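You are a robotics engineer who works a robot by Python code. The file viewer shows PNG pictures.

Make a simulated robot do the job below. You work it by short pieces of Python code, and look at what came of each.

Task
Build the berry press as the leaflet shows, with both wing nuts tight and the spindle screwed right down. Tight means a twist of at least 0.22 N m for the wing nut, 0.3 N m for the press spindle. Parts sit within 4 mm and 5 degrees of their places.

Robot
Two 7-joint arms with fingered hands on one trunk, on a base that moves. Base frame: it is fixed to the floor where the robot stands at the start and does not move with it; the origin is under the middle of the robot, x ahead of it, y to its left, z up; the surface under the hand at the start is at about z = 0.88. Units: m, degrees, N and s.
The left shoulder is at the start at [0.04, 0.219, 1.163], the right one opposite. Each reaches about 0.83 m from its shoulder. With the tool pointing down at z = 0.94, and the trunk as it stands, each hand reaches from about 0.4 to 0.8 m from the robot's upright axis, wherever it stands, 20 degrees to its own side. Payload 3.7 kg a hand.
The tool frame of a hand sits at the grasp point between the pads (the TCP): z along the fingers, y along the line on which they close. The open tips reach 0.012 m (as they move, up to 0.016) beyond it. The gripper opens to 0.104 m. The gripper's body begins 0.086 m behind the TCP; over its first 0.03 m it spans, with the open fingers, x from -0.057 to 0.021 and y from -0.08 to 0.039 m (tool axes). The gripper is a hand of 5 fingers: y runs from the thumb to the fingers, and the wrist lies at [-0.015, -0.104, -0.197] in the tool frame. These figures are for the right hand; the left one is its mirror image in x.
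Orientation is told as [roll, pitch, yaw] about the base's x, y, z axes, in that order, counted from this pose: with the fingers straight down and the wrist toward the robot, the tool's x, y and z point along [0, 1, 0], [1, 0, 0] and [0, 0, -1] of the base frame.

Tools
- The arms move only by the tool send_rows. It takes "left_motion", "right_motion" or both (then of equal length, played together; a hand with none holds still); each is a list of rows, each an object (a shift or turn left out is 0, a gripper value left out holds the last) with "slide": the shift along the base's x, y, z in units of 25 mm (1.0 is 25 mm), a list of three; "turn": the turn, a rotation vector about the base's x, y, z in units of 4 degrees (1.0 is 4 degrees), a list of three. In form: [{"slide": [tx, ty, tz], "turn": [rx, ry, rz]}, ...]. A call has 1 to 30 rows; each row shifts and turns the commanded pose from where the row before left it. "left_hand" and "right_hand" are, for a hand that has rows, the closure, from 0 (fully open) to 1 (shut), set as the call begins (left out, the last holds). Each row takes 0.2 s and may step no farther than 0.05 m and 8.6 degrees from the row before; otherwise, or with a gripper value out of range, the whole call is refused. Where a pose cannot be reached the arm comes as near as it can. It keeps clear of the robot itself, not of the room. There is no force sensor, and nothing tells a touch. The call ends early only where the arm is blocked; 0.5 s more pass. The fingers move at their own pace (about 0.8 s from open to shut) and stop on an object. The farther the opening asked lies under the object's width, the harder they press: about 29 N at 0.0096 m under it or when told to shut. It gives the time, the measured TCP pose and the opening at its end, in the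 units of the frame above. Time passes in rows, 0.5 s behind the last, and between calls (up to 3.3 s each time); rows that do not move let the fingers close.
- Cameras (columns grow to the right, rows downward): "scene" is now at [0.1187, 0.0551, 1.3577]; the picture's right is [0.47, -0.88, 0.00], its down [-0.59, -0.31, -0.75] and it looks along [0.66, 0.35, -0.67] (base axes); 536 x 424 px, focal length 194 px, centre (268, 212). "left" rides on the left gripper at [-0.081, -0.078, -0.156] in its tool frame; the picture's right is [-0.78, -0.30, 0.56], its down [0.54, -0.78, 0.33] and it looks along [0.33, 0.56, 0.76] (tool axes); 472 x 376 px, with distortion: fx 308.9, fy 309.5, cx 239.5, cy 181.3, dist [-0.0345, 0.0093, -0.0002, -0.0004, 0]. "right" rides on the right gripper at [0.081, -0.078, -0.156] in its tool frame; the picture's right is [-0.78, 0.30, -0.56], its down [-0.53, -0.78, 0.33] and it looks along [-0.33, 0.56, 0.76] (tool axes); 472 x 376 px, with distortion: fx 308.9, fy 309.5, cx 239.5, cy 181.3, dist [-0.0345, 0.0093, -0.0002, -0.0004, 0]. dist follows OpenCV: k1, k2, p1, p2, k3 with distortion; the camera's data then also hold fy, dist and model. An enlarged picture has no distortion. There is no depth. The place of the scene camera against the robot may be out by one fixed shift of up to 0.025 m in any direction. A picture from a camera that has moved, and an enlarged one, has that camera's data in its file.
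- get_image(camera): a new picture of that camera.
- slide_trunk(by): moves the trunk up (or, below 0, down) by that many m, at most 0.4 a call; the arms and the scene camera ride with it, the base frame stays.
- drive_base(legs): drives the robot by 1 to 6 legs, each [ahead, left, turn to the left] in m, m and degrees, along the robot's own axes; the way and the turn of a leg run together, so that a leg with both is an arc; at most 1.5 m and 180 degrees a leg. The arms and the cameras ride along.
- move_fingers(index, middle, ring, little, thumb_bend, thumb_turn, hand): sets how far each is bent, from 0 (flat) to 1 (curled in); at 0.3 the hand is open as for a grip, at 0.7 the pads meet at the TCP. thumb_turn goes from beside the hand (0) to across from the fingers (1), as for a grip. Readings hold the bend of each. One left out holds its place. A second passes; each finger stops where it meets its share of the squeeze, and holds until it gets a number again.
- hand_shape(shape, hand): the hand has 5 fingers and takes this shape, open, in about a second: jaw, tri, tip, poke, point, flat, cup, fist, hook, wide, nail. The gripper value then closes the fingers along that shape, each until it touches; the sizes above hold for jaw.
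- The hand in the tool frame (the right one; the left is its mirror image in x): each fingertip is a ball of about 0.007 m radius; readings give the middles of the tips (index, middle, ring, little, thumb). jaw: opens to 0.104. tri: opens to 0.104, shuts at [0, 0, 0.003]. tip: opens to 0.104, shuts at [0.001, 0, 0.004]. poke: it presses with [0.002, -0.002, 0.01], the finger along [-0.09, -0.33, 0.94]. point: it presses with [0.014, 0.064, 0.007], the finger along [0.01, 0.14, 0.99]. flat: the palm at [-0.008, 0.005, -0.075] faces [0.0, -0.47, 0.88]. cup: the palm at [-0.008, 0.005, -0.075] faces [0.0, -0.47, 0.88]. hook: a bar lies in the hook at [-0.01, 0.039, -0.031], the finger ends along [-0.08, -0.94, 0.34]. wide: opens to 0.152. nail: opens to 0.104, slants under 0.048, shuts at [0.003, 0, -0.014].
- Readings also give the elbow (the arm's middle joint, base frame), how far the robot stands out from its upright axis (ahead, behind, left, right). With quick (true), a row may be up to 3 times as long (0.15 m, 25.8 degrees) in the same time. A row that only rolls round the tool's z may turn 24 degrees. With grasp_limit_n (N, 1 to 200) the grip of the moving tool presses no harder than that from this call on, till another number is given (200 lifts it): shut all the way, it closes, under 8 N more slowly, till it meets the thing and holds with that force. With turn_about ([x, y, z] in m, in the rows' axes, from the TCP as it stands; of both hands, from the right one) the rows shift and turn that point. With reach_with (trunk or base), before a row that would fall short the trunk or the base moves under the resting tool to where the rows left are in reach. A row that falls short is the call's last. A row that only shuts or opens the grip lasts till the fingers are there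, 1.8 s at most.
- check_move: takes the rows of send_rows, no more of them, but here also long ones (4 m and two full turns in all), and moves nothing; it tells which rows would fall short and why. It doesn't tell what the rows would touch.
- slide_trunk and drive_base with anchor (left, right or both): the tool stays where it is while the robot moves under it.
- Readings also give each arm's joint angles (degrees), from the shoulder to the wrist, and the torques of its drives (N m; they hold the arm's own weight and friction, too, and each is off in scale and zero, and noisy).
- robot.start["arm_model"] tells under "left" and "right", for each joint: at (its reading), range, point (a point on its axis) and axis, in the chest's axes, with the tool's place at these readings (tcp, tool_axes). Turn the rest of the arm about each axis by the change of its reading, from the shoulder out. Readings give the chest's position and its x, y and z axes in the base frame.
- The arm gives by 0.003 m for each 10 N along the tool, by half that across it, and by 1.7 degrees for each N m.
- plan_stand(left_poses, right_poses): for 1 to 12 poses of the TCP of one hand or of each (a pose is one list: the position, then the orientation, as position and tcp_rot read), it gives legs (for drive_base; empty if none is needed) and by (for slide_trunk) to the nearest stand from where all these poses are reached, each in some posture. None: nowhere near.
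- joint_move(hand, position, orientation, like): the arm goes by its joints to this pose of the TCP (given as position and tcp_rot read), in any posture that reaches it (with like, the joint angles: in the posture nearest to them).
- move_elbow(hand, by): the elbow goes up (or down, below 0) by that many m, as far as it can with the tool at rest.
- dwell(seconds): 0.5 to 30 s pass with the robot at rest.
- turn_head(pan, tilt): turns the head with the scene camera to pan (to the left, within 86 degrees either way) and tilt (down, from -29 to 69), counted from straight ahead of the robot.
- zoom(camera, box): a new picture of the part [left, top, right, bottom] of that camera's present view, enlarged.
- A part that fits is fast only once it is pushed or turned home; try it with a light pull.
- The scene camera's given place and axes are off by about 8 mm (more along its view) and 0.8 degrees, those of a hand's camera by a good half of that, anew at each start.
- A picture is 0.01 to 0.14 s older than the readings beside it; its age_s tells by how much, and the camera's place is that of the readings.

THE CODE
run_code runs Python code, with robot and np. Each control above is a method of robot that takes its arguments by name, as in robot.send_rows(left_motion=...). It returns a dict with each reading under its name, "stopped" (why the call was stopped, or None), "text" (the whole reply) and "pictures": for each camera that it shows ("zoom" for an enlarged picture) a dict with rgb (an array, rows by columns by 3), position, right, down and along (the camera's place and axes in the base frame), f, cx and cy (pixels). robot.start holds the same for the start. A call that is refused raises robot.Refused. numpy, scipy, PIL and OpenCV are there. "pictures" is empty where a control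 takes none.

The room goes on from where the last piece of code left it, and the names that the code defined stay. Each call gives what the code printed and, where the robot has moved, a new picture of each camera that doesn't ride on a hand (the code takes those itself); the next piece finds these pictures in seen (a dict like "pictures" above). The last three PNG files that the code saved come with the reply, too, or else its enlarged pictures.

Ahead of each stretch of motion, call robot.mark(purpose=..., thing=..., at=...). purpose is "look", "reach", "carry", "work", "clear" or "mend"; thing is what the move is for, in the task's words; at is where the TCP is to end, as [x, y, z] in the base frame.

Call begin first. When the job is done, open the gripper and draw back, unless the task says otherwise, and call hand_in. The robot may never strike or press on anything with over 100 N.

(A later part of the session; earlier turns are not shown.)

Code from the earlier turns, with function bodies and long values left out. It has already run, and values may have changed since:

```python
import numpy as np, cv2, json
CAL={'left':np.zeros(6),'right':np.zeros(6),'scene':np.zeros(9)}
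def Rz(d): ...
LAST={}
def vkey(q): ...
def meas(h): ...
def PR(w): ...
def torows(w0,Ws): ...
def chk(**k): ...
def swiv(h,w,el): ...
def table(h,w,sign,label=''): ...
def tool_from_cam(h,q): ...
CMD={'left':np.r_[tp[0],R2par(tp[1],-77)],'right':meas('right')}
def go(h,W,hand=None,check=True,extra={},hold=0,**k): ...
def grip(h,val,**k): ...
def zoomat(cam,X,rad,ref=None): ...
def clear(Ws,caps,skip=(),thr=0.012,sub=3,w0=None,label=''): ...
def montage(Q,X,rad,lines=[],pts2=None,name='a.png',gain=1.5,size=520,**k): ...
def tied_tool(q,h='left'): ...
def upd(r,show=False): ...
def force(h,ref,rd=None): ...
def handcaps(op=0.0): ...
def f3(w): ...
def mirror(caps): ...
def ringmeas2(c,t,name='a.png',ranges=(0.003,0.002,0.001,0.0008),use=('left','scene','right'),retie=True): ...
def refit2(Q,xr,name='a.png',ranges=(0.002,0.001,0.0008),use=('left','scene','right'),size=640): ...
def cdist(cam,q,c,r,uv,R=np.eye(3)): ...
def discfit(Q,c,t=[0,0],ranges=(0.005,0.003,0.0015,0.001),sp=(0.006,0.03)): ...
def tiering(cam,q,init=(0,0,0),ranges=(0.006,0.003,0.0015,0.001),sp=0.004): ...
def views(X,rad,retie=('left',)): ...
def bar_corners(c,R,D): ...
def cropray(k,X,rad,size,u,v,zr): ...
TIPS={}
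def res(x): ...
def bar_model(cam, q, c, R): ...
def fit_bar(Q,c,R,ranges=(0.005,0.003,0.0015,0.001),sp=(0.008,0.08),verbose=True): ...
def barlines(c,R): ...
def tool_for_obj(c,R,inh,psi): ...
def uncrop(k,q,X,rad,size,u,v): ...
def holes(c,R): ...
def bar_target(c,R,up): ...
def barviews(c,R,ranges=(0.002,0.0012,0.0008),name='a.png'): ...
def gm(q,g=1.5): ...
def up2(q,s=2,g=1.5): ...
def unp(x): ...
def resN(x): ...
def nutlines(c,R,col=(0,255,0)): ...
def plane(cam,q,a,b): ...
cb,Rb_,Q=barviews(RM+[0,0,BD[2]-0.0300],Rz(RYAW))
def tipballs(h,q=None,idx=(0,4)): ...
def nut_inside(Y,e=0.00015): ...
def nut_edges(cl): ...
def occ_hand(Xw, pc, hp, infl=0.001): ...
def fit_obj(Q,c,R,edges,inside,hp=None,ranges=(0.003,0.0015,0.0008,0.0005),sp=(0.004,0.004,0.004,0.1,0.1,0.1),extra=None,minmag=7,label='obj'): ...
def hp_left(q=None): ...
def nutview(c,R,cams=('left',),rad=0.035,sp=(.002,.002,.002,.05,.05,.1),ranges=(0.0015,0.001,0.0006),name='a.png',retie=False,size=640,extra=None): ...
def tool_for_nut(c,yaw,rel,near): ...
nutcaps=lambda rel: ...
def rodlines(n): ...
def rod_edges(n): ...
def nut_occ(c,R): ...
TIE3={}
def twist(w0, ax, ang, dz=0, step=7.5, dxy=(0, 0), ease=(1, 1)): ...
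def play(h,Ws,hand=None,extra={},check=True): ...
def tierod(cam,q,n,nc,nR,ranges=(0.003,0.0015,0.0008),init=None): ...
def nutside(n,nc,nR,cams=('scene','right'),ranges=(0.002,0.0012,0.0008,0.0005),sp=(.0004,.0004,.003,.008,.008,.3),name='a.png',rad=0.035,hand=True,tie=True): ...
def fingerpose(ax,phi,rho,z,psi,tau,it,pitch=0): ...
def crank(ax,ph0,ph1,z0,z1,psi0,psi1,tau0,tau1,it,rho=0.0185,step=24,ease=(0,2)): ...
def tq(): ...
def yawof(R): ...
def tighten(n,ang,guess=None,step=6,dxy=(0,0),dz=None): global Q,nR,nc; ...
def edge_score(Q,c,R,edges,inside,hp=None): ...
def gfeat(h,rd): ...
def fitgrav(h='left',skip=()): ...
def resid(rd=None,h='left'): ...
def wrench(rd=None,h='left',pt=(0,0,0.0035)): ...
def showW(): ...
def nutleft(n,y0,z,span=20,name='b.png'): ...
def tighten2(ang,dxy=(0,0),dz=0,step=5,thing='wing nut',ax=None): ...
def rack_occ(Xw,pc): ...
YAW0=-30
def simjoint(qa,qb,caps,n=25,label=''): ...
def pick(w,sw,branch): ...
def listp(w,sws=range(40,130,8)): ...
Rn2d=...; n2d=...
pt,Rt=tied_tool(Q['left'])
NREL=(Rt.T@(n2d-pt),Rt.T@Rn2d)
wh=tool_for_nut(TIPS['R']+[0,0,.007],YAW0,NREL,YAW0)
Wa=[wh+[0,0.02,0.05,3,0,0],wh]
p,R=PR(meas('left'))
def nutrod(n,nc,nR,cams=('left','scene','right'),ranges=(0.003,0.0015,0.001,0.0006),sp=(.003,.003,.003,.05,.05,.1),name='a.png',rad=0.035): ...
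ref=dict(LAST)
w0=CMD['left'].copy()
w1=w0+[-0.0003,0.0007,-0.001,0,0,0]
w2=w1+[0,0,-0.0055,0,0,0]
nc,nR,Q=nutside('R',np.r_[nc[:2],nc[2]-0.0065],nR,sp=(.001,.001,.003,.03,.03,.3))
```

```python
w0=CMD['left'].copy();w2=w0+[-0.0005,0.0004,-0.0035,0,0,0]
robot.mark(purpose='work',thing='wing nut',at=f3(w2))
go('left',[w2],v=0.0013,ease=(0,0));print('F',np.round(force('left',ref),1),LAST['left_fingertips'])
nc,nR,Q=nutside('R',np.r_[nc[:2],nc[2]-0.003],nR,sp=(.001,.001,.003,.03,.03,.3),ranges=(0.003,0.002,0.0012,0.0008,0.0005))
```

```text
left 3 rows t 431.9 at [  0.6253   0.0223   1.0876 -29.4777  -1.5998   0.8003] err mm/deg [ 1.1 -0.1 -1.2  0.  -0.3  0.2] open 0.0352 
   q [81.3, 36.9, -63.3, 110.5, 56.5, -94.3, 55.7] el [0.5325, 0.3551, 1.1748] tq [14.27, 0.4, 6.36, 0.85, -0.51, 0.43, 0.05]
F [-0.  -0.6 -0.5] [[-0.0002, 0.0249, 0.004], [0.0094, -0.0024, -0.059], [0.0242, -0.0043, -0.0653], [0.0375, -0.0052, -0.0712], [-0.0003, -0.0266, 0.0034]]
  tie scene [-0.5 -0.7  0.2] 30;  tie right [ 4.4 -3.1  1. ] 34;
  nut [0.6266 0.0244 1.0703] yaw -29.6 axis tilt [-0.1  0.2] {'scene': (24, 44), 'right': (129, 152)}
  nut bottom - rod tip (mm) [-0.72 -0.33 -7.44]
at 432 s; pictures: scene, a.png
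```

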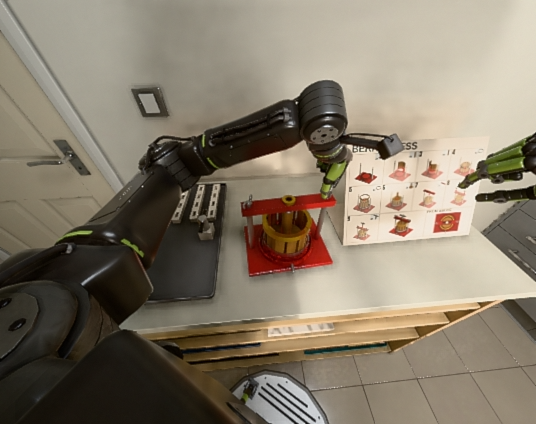

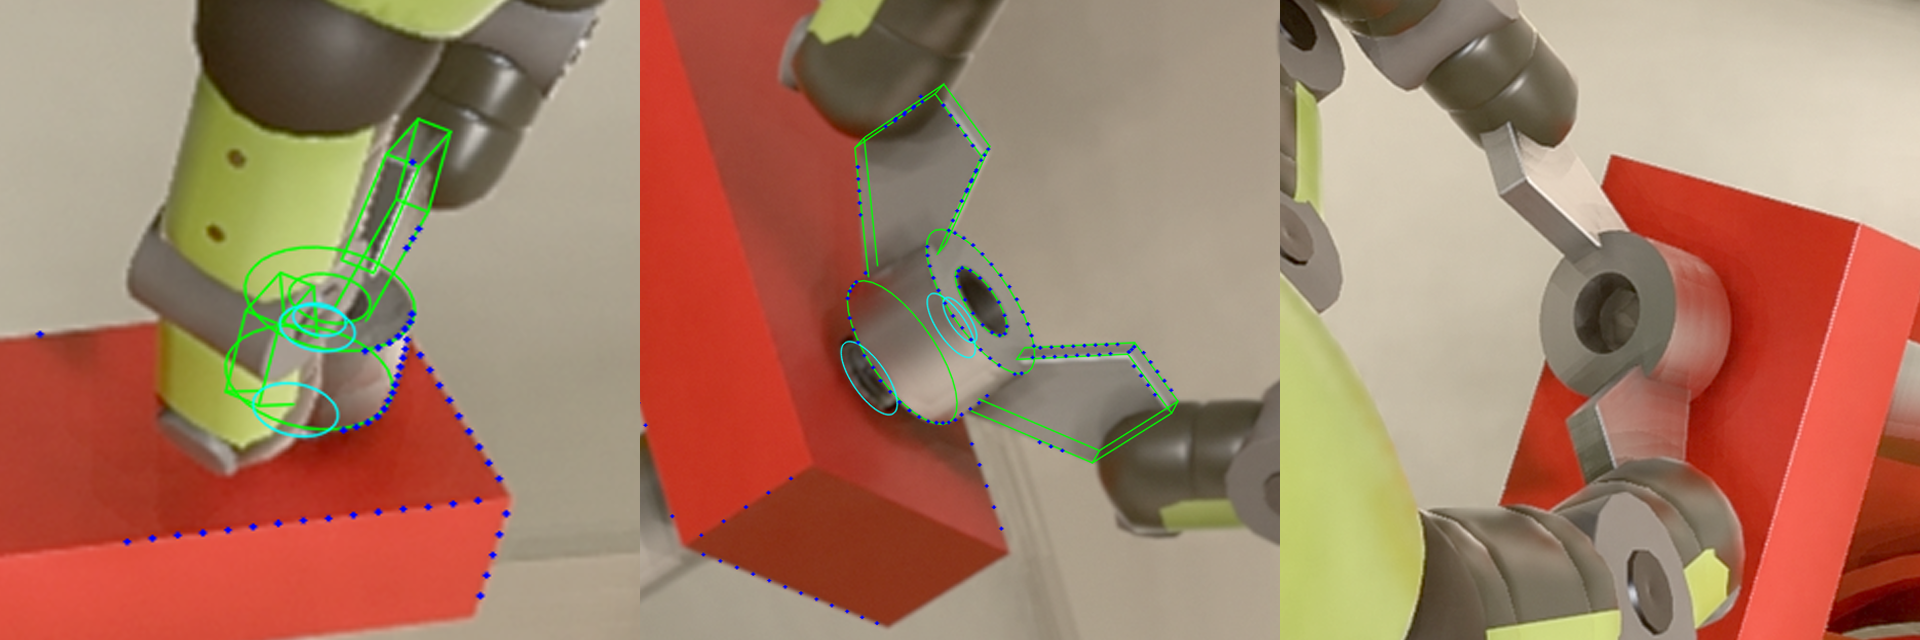

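```python
w0=CMD['left'].copy();w1=w0+[0,0,-0.002,0,0,0]
p,R=PR(w1);AX=p+R@np.r_[0.0007,-0.0010,0.019];print(AX)
robot.mark(purpose='work',thing='wing nut',at=f3(w1))
play('left',[w0+[0,0,-0.001,0,0,0],w1]);print('F',np.round(force('left',ref),1))
nc,nR,Q=nutside('R',np.r_[nc[:2],nc[2]-0.0004],nR);Z0=nc[2]-TIPS['R'][2];Y0=yawof(nR)
Ws=twist(CMD['left'],AX,-100,dz=-0.0002)
robot.mark(purpose='work',thing='wing nut',at=f3(Ws[-1]))
play('left',Ws);showW()
nc,nR,Q=nutside('R',nc-[0,0,0.0003],Rz(Y0-97),ranges=(0.003,0.002,0.0012,0.0008,0.0005))
```

```text
[0.624  0.0238 1.0678]
left 2 rows t 432.6 at [  0.6236   0.023    1.0879 -29.5791  -1.4999   0.8003] err [-0.6  0.6  1.1 -0.1 -0.2  0.2] open 0.0352 
   q [81.1, 37.1, -63.3, 110.7, 56.3, -94.1, 55.7] tq [12.62, 1.6, 4.95, 0.75, -0.13, -0.01, -0.01] 
   tips [-0.0002, 0.0249, 0.004] [-0.0003, -0.0266, 0.0034] chest [0.1067, 0.1006, 1.2056]
F [-0.3  0.6 -4. ]
  tie scene [-0.5 -0.6  0.1] 29;  tie right [ 4.3 -3.1  1. ] 34;
  nut [0.6266 0.0244 1.0703] yaw -29.6 axis tilt [-0.1  0.3] {'scene': (24, 44), 'right': (121, 151)}
  nut bottom - rod tip (mm) [-0.7  -0.32 -7.47]
left 15 rows t 435.9 at [   0.6225    0.0236    1.0882 -129.5796   -1.2998    0.9002] err [-0.2 -0.3  1.6 -0.1  0.   0.3] open 0.0364 
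   q [79.8, 29.6, -54.7, 72.6, 106.6, -98.4, -61.5] tq [16.57, 0.07, 4.99, 1.58, 0.8, 0.26, -0.02] 
   tips [0.0001, 0.0239, 0.0035] [0.001, -0.0282, 0.0026] chest [0.1059, 0.1001, 1.2038]
resid [ 0.45 -0.62 -0.44 -0.23  0.07 -0.16 -0.07] F [-0.3  0.2 -0.4] Mz -0.11 +- 0.06
  tie scene [-0.2 -1.   0.6] 28;  tie right [ 4.4 -3.1  1. ] 34;
  nut [0.6267 0.0244 1.07  ] yaw -130.3 axis tilt [ 0.6 -0.1] {'scene': (109, 140), 'right': (37, 49)}
  nut bottom - rod tip (mm) [-0.63 -0.32 -7.77]
at 436 s; pictures: scene, a.png
```

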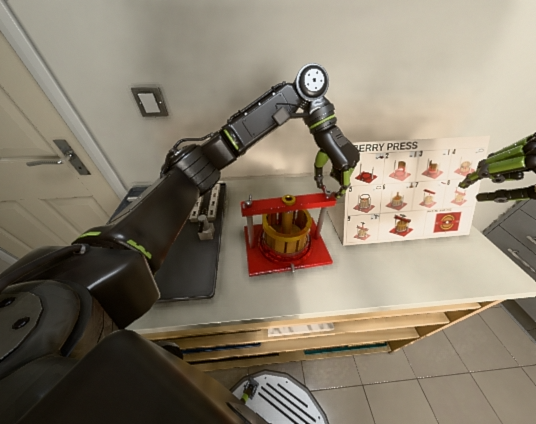

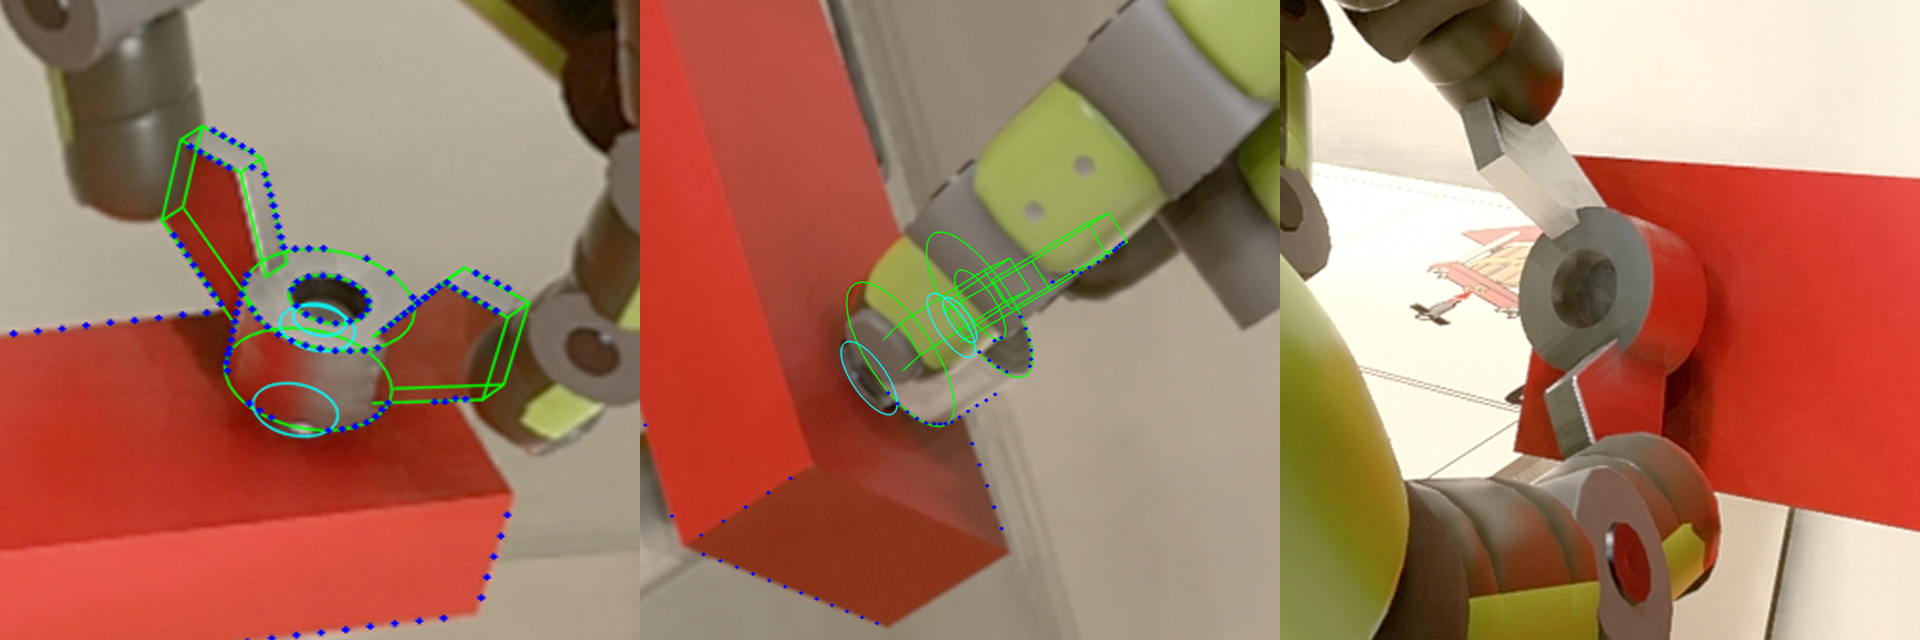

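```python
def crank(ax,ph0,ph1,z0,z1,psi0,psi1,tau0,tau1,it,rho=0.0185,step=24,ease=(0,2),pitch=(0,0)):
    n=1;prof=lambda n:np.minimum(1,np.minimum((np.arange(n)+1)/(ease[0]+1),(n-np.arange(n))/(ease[1]+1)))
    while prof(n).sum()*step<abs(ph1-ph0): n+=1
    s=np.cumsum(prof(n));s/=s[-1]
    return np.array([fingerpose(ax,ph0+(ph1-ph0)*t,rho,z0+(z1-z0)*t,psi0+(psi1-psi0)*t,tau0+(tau1-tau0)*t,it,pitch[0]+(pitch[1]-pitch[0])*t) for t in s])
robot.mark(purpose='work',thing='wing nut',at=f3(CMD['left']))
grip('left',0.42)
IT=np.array([-0.0003,0.0366,0.004]);a0=yawof(nR);zf=nc[2]-0.0012+0.016
pre=[fingerpose(AX,a0+22,0.035,zf,-128,0,IT,-1),fingerpose(AX,a0+42,0.026,zf,-126,0,IT,-2),fingerpose(AX,a0+42,0.019,zf,-124,0,IT,-3)]
Ws=np.vstack([pre,crank(AX,a0+42,a0+27-620,zf,zf-0.00215,-124,-62,0,0,IT,step=26,ease=(1,1),pitch=(-3,-5))]);print(len(Ws))
clear(Ws,handcaps(0.03),w0=CMD['left'],thr=0.02,label='crank')
robot.mark(purpose='work',thing='wing nut',at=f3(Ws[-1]))
play('left',Ws);print('swivel',swiv('left',CMD['left'],np.array([LAST['left_elbow']])))
zf-=0.00215
nc,nR,Q=nutside('R',nc-[0,0,0.00215],Rz(a0-620),ranges=(0.003,0.002,0.0012,0.0008,0.0005))
```

```text
t 437.4 open 0.0614 tips [[-0.0002, 0.0366, 0.0042], [0.0089, -0.0038, -0.0479], [0.025, -0.0077, -0.0578], [0.037, -0.0065, -0.0627], [0.0, -0.0371, 0.0036]] err [-0.4 -0.4  1.4  0.   0.   0.3]
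29
crank near (mm,row,part): {'rodR': (4.3, 26.7, 2.0), 'bar': (9.8, 29.0, 2.0), 'bush': (9.3, 22.0, 12.0)}
left 29 rows t 443.7 at [  0.6262   0.0571   1.0915 -62.      -0.      -5.    ] err [ 0.4  2.4  1.7  0.  -0.  -0. ] open 0.0615 
   q [80.4, 44.2, -58.8, 102.8, 79.7, -84.2, 14.6] tq [13.91, 0.53, 6.22, 0.97, 0.02, 1.05, 0.13] 
   tips [0.0009, 0.0384, 0.0047] [0.0, -0.0371, 0.0036] chest [0.1065, 0.102, 1.2026]
swivel [68.3372]
  tie scene [-0.2 -0.5  0.4] 31;  tie right [ 3.3 -2.4  0.9] 36;
  nut [0.6269 0.0247 1.0676] yaw -34.2 axis tilt [0.1 0.2] {'scene': (96, 134), 'right': (104, 146)}
  nut bottom - rod tip (mm) [ -0.47  -0.07 -10.16]
at 444 s; pictures: scene, a.png
```

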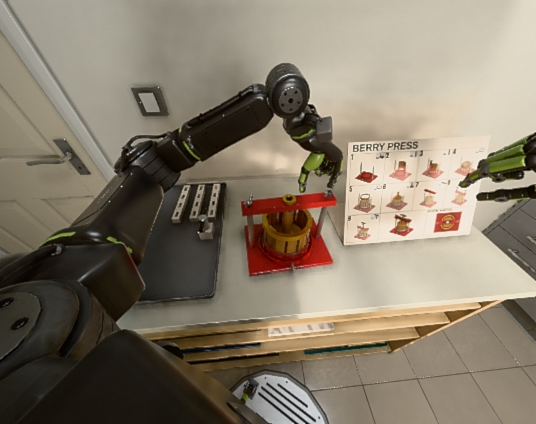

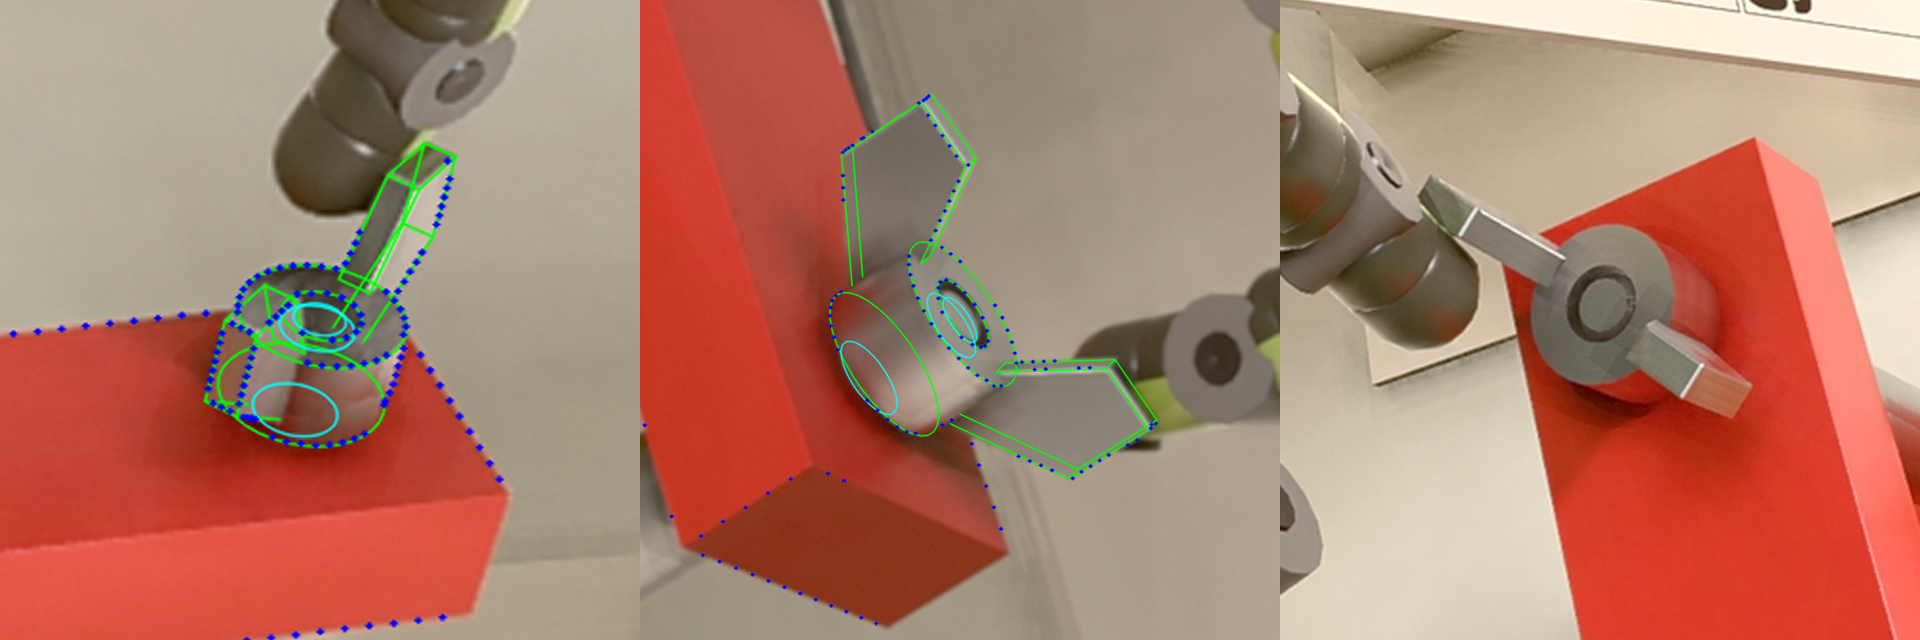

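```python
ph=a0+27-620;AX2=AX+[-0.0003,-0.0010,0]
Ws=crank(AX2,ph,ph-712,zf-0.0008,zf-0.0033,-62,2,0,0,IT,step=26,ease=(1,2),pitch=(-5,-2));print(len(Ws))
clear(Ws,handcaps(0.03),w0=CMD['left'],thr=0.02,label='crank')
robot.mark(purpose='work',thing='wing nut',at=f3(Ws[-1]))
play('left',Ws);print('swivel',swiv('left',CMD['left'],np.array([LAST['left_elbow']])))
nc,nR,Q=nutside('R',nc-[0,0,0.0025],Rz(-28),ranges=(0.003,0.002,0.0012,0.0008,0.0005));showW()
```

```text
29
crank near (mm,row,part): {'rodR': (3.1, 11.7, 2.0), 'bar': (6.6, 29.0, 2.0), 'bush': (13.9, 0.0, 12.0)}
left 29 rows t 450.2 at [ 0.606   0.0242  1.0852  2.092  -0.1998 -2.3   ] err [ 0.2  0.9  0.6  0.1 -0.2 -0.3] open 0.0633 
   q [97.7, 31.4, -83.4, 108.3, 64.6, -103.4, 95.2] tq [14.52, -0.64, 6.28, -0.07, -0.6, 0.2, 0.02] 
   tips [0.0007, 0.0405, 0.0039] [0.0, -0.0371, 0.0036] chest [0.1072, 0.1007, 1.2034]
swivel [88.6039]
  tie scene [-0.2  0.4  0.3] 17;  tie right [ 3.4 -2.8  0.2] 35;
  nut [0.6276 0.0255 1.0648] yaw -24.2 axis tilt [-0.7  0.6] {'scene': (46, 85), 'right': (74, 102)}
  nut bottom - rod tip (mm) [  0.29   0.74 -13.01]
resid [ 1.02 -0.63  0.18  0.38  0.17  0.17 -0.02] F [-1.3 -0.5  1.1] Mz -0.04 +- 0.06
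at 450 s; pictures: scene, a.png
```

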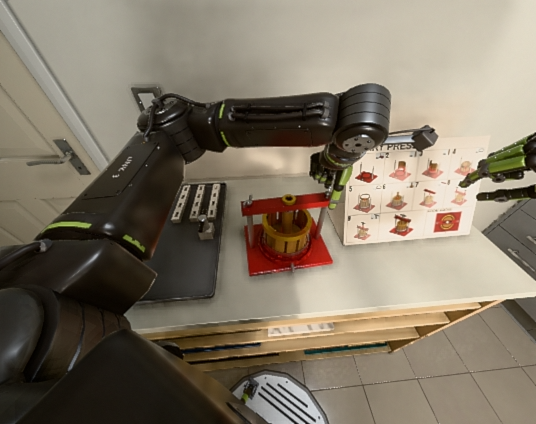

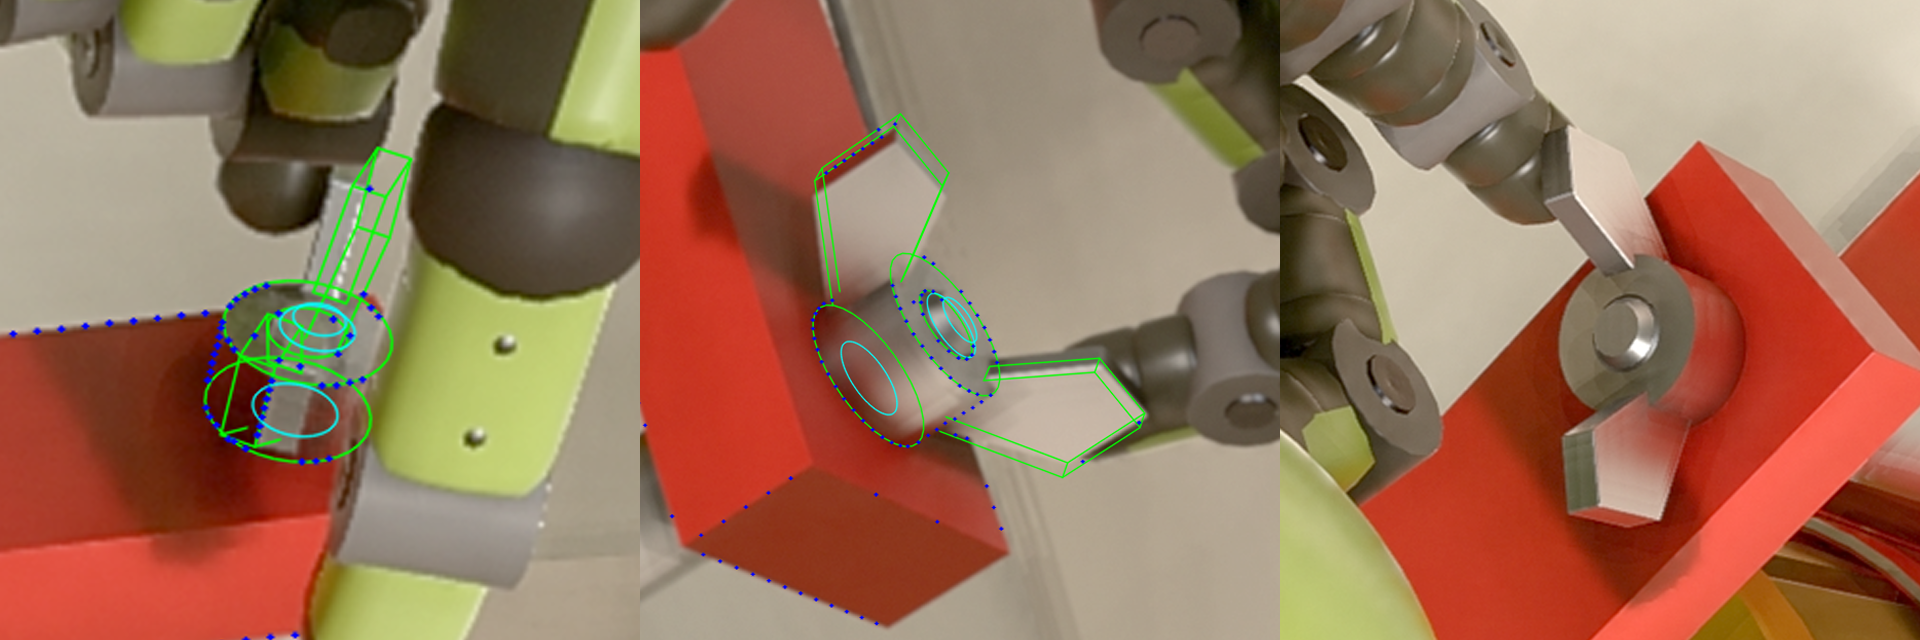

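```python
def nutleft(n,y0,z,span=20,name='b.png'):
    ql=zoomat('left',TIPS[n],0.04);CAL[vkey(ql)]=np.zeros(6);best=[]
    pt,Rt=tied_tool(ql);c0=np.r_[TIPS[n][:2]-[0.001,0.0005],z]
    for y in np.arange(y0-span,y0+span+1,8):
        import io,contextlib
        with contextlib.redirect_stdout(io.StringIO()):
            c_,R_,P2=fit_obj({'left':ql},c0.copy(),Rz(y),nut_edges,nut_inside,hp_left(ql),ranges=(0.003,0.002,0.001,0.0006),sp=(.003,.003,.003,.01,.01,.1))
        best.append((len(P2['left']),y,c_,R_,P2))
    k,y,c_,R_,P2=max(best,key=lambda b:b[0]);d=pt+Rt@[0,0,0.0035]-c_;print('left cam: n',k,'yaw %.1f'%yawof(R_),'hand-nut %.1f'%((CMD['left'][3]-yawof(R_)+90)%180-90),'pinch - nut',np.round(d*1e3,1))
    montage({'left':ql},TIPS[n],0.035,lines=nutlines(c_,R_),pts2=P2,balls=tipballs('left',ql),size=700,name=name);return yawof(R_),d
yl,d=nutleft('R',-16,1.0653,span=12)
GP=np.r_[CMD['left'][:3]-d+[0,0,0.0103],yl+36,0,0];print(GP);table('left',GP,-1,'GP')
print(chk(left_motion=torows(CMD['left'],[GP]+list(twist(GP,GP[:3],-130,step=10))))[:300])
```

```text
left cam: n 130 yaw -13.5 hand-nut 15.5 pinch - nut [-18.6   0.4  16.7]
[ 0.6243  0.023   1.0782 22.5365  0.      0.    ]
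GP               .   .   .   .   .   .   3  14  26  18   6   .   . |   .   .   .   .   .   .   .   .   .   .   .   .   .
every row is in reach
left fingertips at the last pose, as now bent (base frame): [[0.612, -0.015, 1.074], [0.634, 0.024, 1.125], [0.65, 0.022, 1.133], [0.662, 0.02, 1.139], [0.635, 0.059, 1.075]]
at 450 s; pictures: scene, b.png
```

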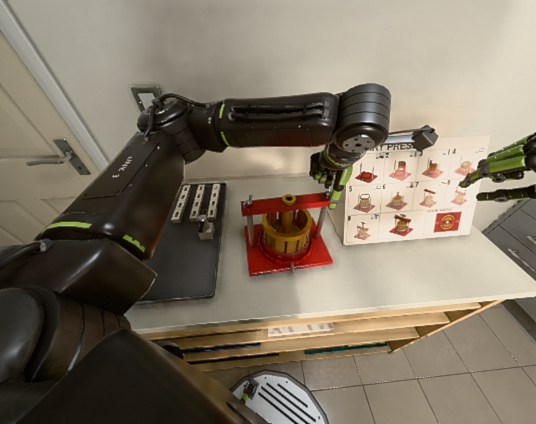

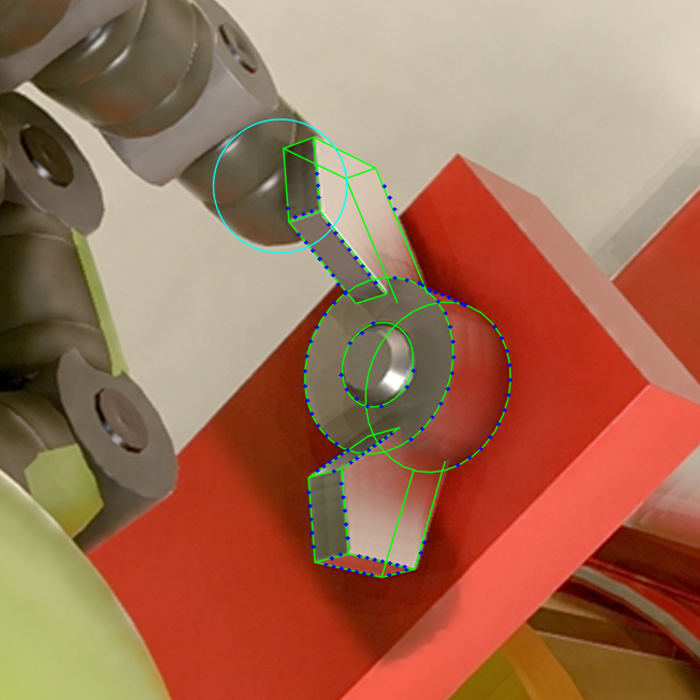

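```python
robot.mark(purpose='work',thing='wing nut',at=f3(GP))
w0=CMD['left'].copy()
go('left',[w0+(GP-w0)*np.r_[.5,.5,.2,.6,.5,.5],GP],v=0.009,w=7.5,rad=0.005,ease=(0,1))
yl,d=nutleft('R',yl,1.0653,span=4);showW()
```

```text
left 4 rows t 451.6 at [ 0.6239  0.0232  1.0789 22.4    -0.1    -0.    ] err mm/deg [-0.4  0.2  0.7 -0.1 -0.1 -0. ] open 0.0595 
   q [107.4, 24.8, -98.0, 100.1, 72.2, -103.7, 115.0] el [0.5281, 0.2942, 1.2883] tq [14.59, 0.67, 5.56, -1.58, -0.7, -0.17, 0.02]
left cam: n 137 yaw -15.1 hand-nut 37.7 pinch - nut [-0.3 -0.6 10.8]
resid [ 0.59  0.57 -0.17 -0.5   0.03  0.03 -0.02] F [ 0.4  0.1 -0.1] Mz -0.02 +- 0.06
at 452 s; pictures: scene, b.png
```

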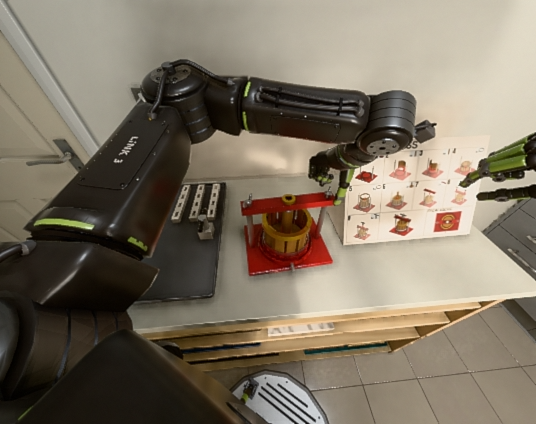

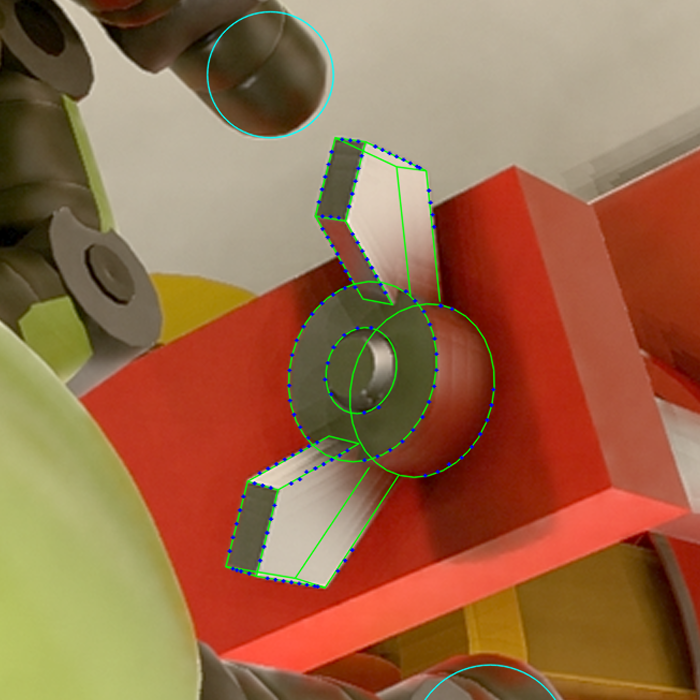

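```python
w=CMD['left']+[0.0003,0.0004,-0.0006,0,0,0]
robot.mark(purpose='work',thing='wing nut',at=f3(w))
play('left',[w],hand=1.0,extra={'grasp_limit_n':20})
if LAST['left_opening']>0.022: grip('left',1.0,grasp_limit_n=20)
showW()
tighten2(-60,step=6.5,dz=-0.0002)
yl,d=nutleft('R',yl-55,1.0653,span=12)
```

```text
left 1 rows t 454.3 at [ 0.6237  0.0223  1.0778 22.4    -0.     -0.    ] err [-0.9 -1.1  0.2 -0.1 -0.  -0. ] open 0.0138 
   q [108.1, 24.8, -99.2, 100.2, 72.7, -102.8, 115.3] tq [15.37, 0.51, 5.8, -0.97, -0.53, -0.25, -0.01] 
   tips [-0.0008, 0.0131, 0.0031] [0.0007, -0.0132, 0.0019] chest [0.1062, 0.1013, 1.2033]
resid [ 1.4   0.41  0.09  0.16  0.2  -0.05 -0.05] F [-1.3  0.4  1.4] Mz -0.03 +- 0.06
left 11 rows t 456.9 at [  0.6271   0.025    1.0818 -37.2     -0.       0.1   ] err [ 2.5  1.6  4.4  0.3 -0.   0.1] open 0.0107 
   q [107.0, 43.2, -96.5, 109.3, 73.3, -68.1, 55.7] tq [10.66, -2.03, 5.05, 0.33, 0.29, 0.75, 0.06] 
   tips [-0.0023, 0.0069, 0.0018] [-0.0042, -0.0065, 0.001] chest [0.1065, 0.1024, 1.2013]
resid [-1.93 -1.09 -1.51  1.34  0.89  0.29  0.01] F [-2.4 -2.1 -4.6] Mz -0.07 +- 0.06
left cam: n 63 yaw -69.0 hand-nut 31.5 pinch - nut [ 0.7  0.9 14.2]
at 457 s; pictures: scene, b.png
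```

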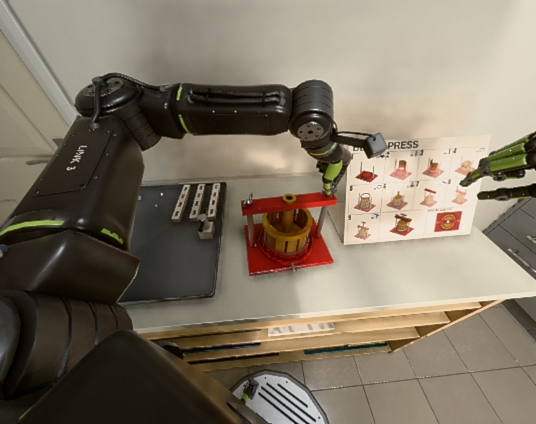

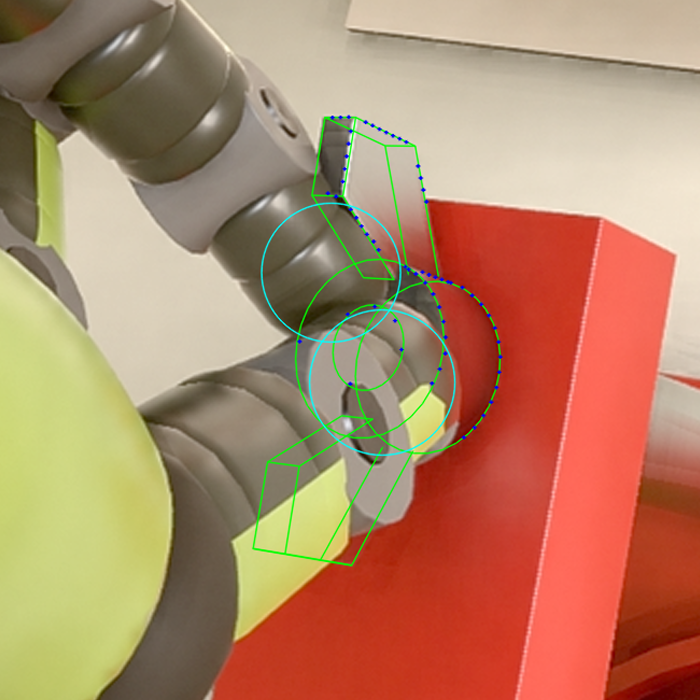

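```python
w=CMD['left']+[-0.0003,-0.0003,0.0008,2,0,0]
robot.mark(purpose='mend',thing='wing nut',at=f3(w))
play('left',[w,w],hand=1-0.0205/0.104,extra={'grasp_limit_n':26});showW()
yl,d=nutleft('R',yl,1.0653,span=8)
```

```text
left 2 rows t 457.7 at [  0.6248   0.0232   1.0805 -35.3     -0.2     -0.    ] err [ 0.5  0.1  2.3  0.2 -0.2 -0. ] open 0.0184 
   q [107.0, 42.7, -96.7, 109.8, 72.3, -69.1, 58.5] tq [13.41, -0.68, 6.36, -0.74, -0.71, 0.47, 0.08] 
   tips [-0.0001, 0.0181, 0.0035] [-0.0003, -0.019, 0.003] chest [0.1063, 0.101, 1.2001]
resid [ 0.81  0.21 -0.17  0.27 -0.08  0.04  0.03] F [ 0.  -0.   0.4] Mz 0.03 +- 0.06
left cam: n 102 yaw -68.2 hand-nut 32.8 pinch - nut [-0.4 -0.7 11.9]
at 458 s; pictures: scene, b.png
```

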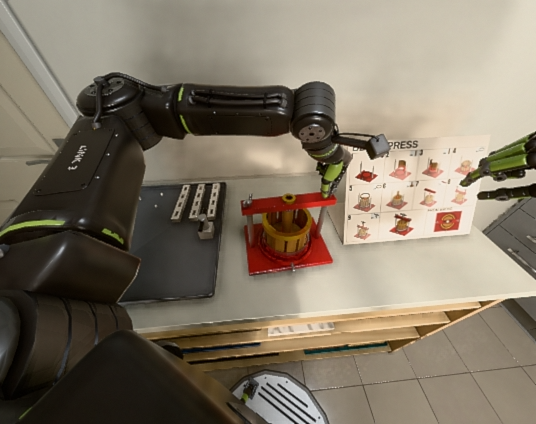

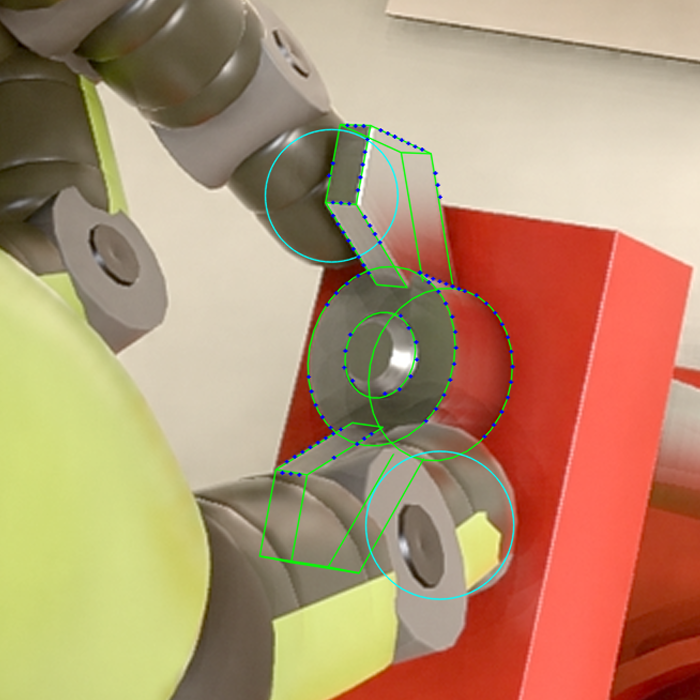

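```python
tighten2(-38,step=6,dz=-0.0004,dxy=(0.0002,0.0002))
yl,d=nutleft('R',yl-26,1.0653,span=12)
```

```text
left 8 rows t 459.8 at [  0.6242   0.0242   1.0784 -73.      -0.2     -0.    ] err [-0.3  0.9  0.6  0.5 -0.2 -0. ] open 0.0226 
   q [100.8, 46.7, -90.8, 100.5, 96.1, -58.6, 3.6] tq [13.88, -0.96, 6.72, 0.69, 0.45, 0.72, 0.02] 
   tips [0.0006, 0.0184, 0.0044] [-0.0018, -0.0191, 0.003] chest [0.1059, 0.1009, 1.2011]
resid [ 0.88 -0.22 -0.17  1.25  0.47 -0.03 -0.03] F [-2.4  0.2  0.7] Mz -0.13 +- 0.06
left cam: n 99 yaw -90.8 hand-nut 17.3 pinch - nut [-0.1  0.5 11. ]
at 460 s; pictures: scene, b.png
```

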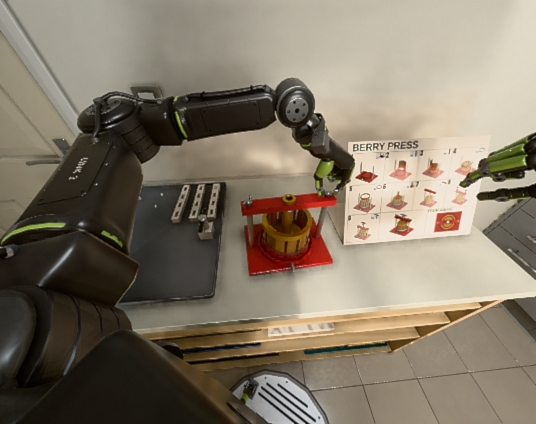

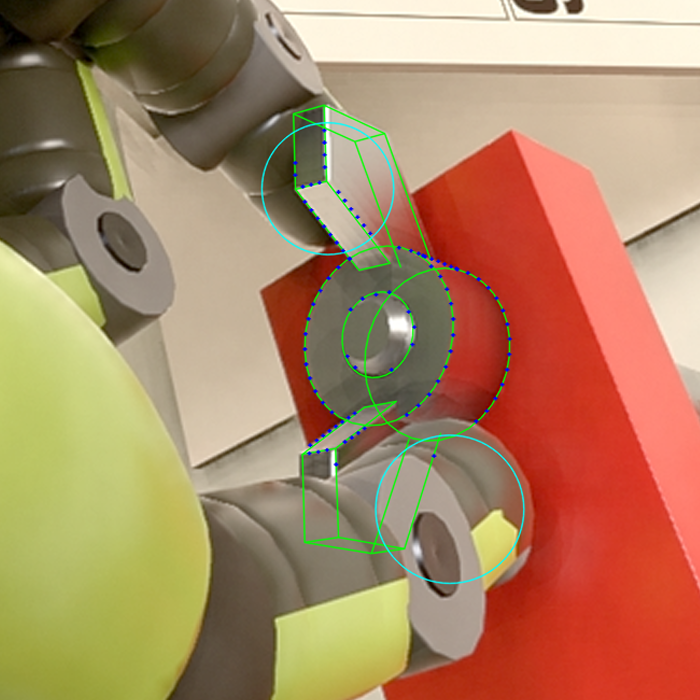

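```python
tighten2(-20,step=5,dxy=(0.0008,0.0))
yl,d=nutleft('R',yl-10,1.0653,span=8)
```

```text
left 5 rows t 461.3 at [  0.6261   0.0238   1.0774 -92.4997  -0.1      0.2   ] err [ 0.8  0.5 -0.4  1.  -0.1  0.2] open 0.0228 
   q [97.3, 44.2, -86.7, 91.4, 110.5, -63.9, -25.4] tq [15.26, -0.8, 6.57, 0.78, 0.37, 0.78, -0.27] 
   tips [-0.0002, 0.0182, 0.0042] [-0.0035, -0.0192, 0.0027] chest [0.1072, 0.1017, 1.2008]
resid [ 1.47 -0.36 -0.28  1.04  0.04  0.09 -0.32] F [-0.  -0.7  0.2] Mz -0.41 +- 0.06
left cam: n 93 yaw -109.3 hand-nut 15.8 pinch - nut [ 0.6  0.1 10.7]
at 461 s; pictures: scene, b.png
```

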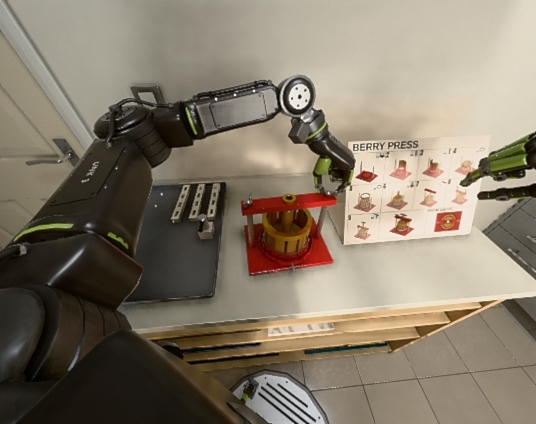

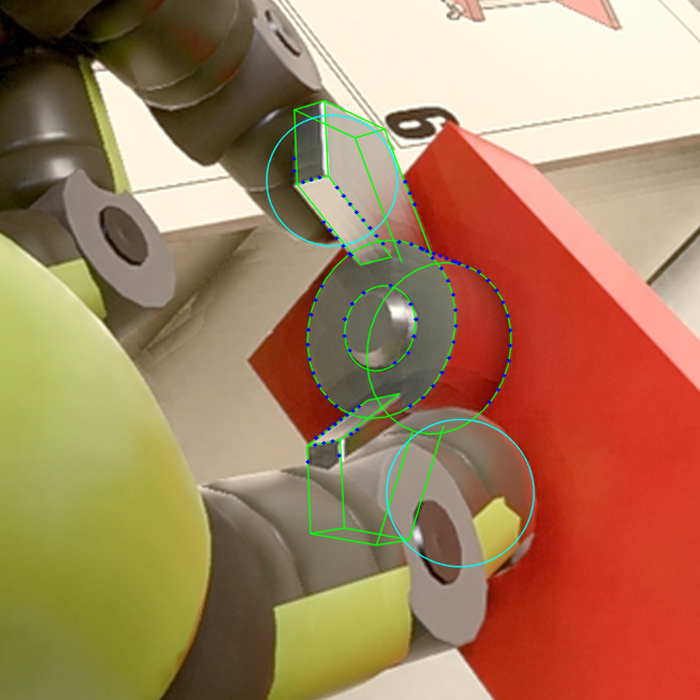

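```python
for i in range(2):
    upd(robot.dwell(seconds=0.5));showW();print(LAST['left_fingertips'][0],LAST['left_fingertips'][4],np.round((meas('left')-CMD['left'])*[1e3,1e3,1e3,1,1,1],1))
Qs={k:zoomat(k,TIPS['R'],0.04) for k in ('scene','right')}
for k in Qs: CAL[vkey(Qs[k])]=np.r_[TIE3[(k,'R')],0,0,0]
montage(Qs,TIPS['R'],0.035,lines=nutlines(np.r_[0.6268,0.0245,1.0652],Rz(yl))+barlines(cb,Rb_),size=700)
```

```text
resid [ 0.84  0.38  0.23  0.83  0.48 -0.26 -0.08] F [-2.   1.2  1.7] Mz -0.20 +- 0.06
[-0.0006, 0.0173, 0.0041] [-0.0053, -0.0168, 0.0018] [0.6 0.1 0.4 0.5 0.1 0.2]
resid [ 0.6  -0.35 -0.19  1.3   0.67 -0.34 -0.04] F [-3.1  0.7  0.8] Mz -0.19 +- 0.06
[-0.0006, 0.0173, 0.0041] [-0.006, -0.0157, 0.0021] [ 0.5  0.3  0.7  0.4 -0.   0.2]
at 462 s; pictures: scene, a.png
```

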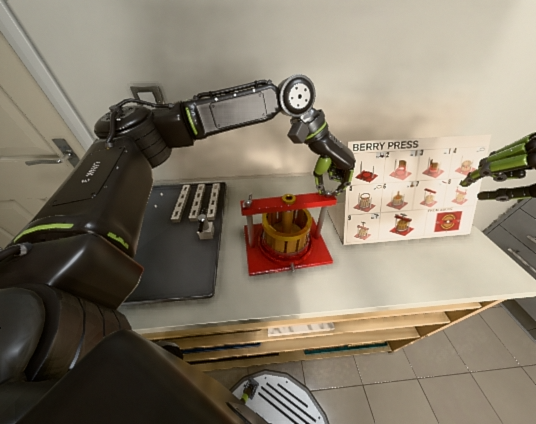

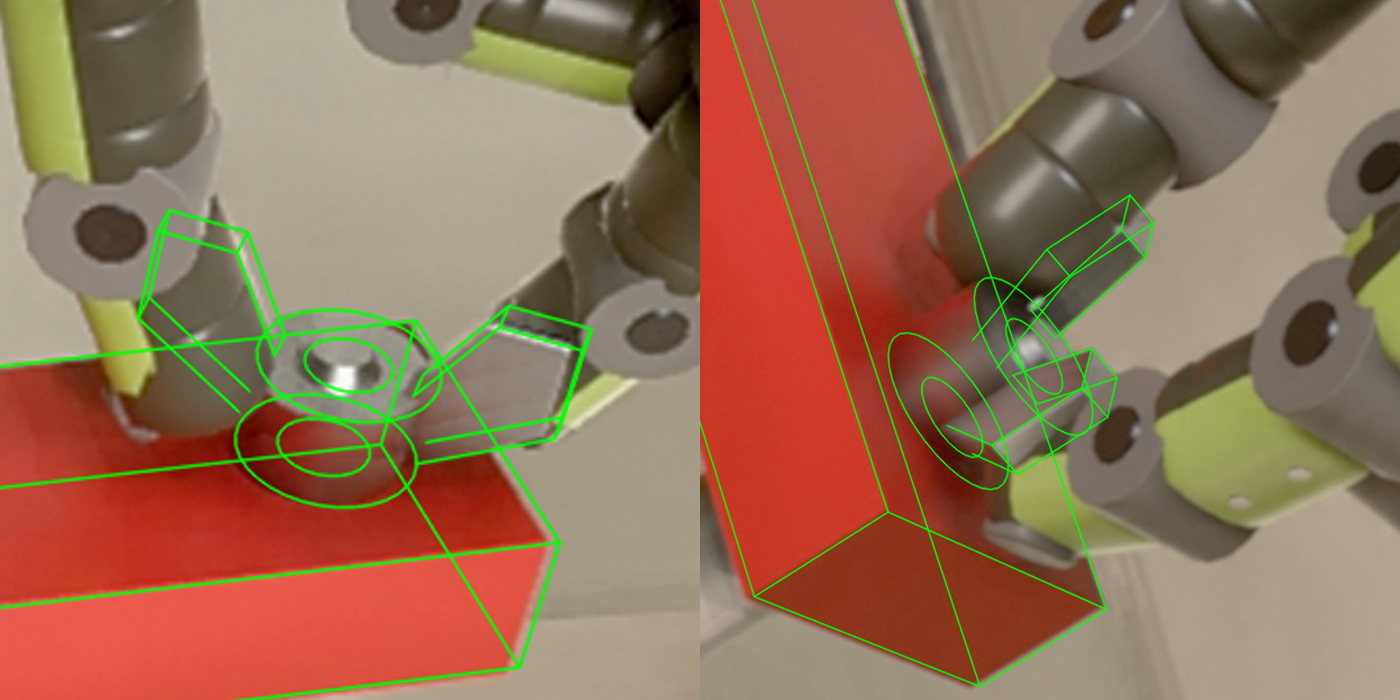

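```python
Ws=twist(CMD['left'],CMD['left'][:3],14,step=7,ease=(0,0))
robot.mark(purpose='clear',thing='wing nut',at=f3(Ws[-1]+[0,0,0.04,0,0,0]))
play('left',Ws)
grip('left',0.47);showW()
YR,d=nutleft('R',yl,1.0653,span=4)
nc,nR,Q=nutside('R',np.r_[nc[:2],1.0653],Rz(YR))
```

```text
left 2 rows t 463.2 at [  0.6244   0.023    1.0774 -79.5002   0.1      0.1   ] err [-0.9 -0.3 -0.4 -0.   0.1  0.1] open 0.0191 
   q [99.6, 46.1, -89.5, 97.5, 101.5, -59.5, -6.5] tq [14.39, -0.15, 6.93, -0.8, 0.12, 0.59, -0.06] 
   tips [0.0001, 0.016, 0.0044] [-0.0009, -0.0158, 0.003] chest [0.1063, 0.1009, 1.2019]
t 464.4 open 0.0556 tips [[0.0, 0.0345, 0.0033], [0.0088, -0.0041, -0.0469], [0.025, -0.0072, -0.0552], [0.0359, -0.0076, -0.0621], [-0.0004, -0.0345, 0.0035]] err [-0.6  0.1 -0.4 -0.1  0.1  0.1]
resid [ 1.14  0.17 -0.22  0.26  0.07 -0.04 -0.01] F [-0.4  0.5  0.7] Mz -0.03 +- 0.06
left cam: n 147 yaw -107.3 hand-nut 27.9 pinch - nut [ 0.  -0.2 10.3]
  tie scene [-0.5 -0.8  0.2] 24;  tie right [ 3.3 -2.8  0.2] 33;
  nut [0.6266 0.0245 1.0651] yaw -108.3 axis tilt [0.3 0.1] {'scene': (107, 160), 'right': (116, 143)}
  nut bottom - rod tip (mm) [ -0.78  -0.24 -12.63]
at 464 s; pictures: scene, b.png, a.png
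```

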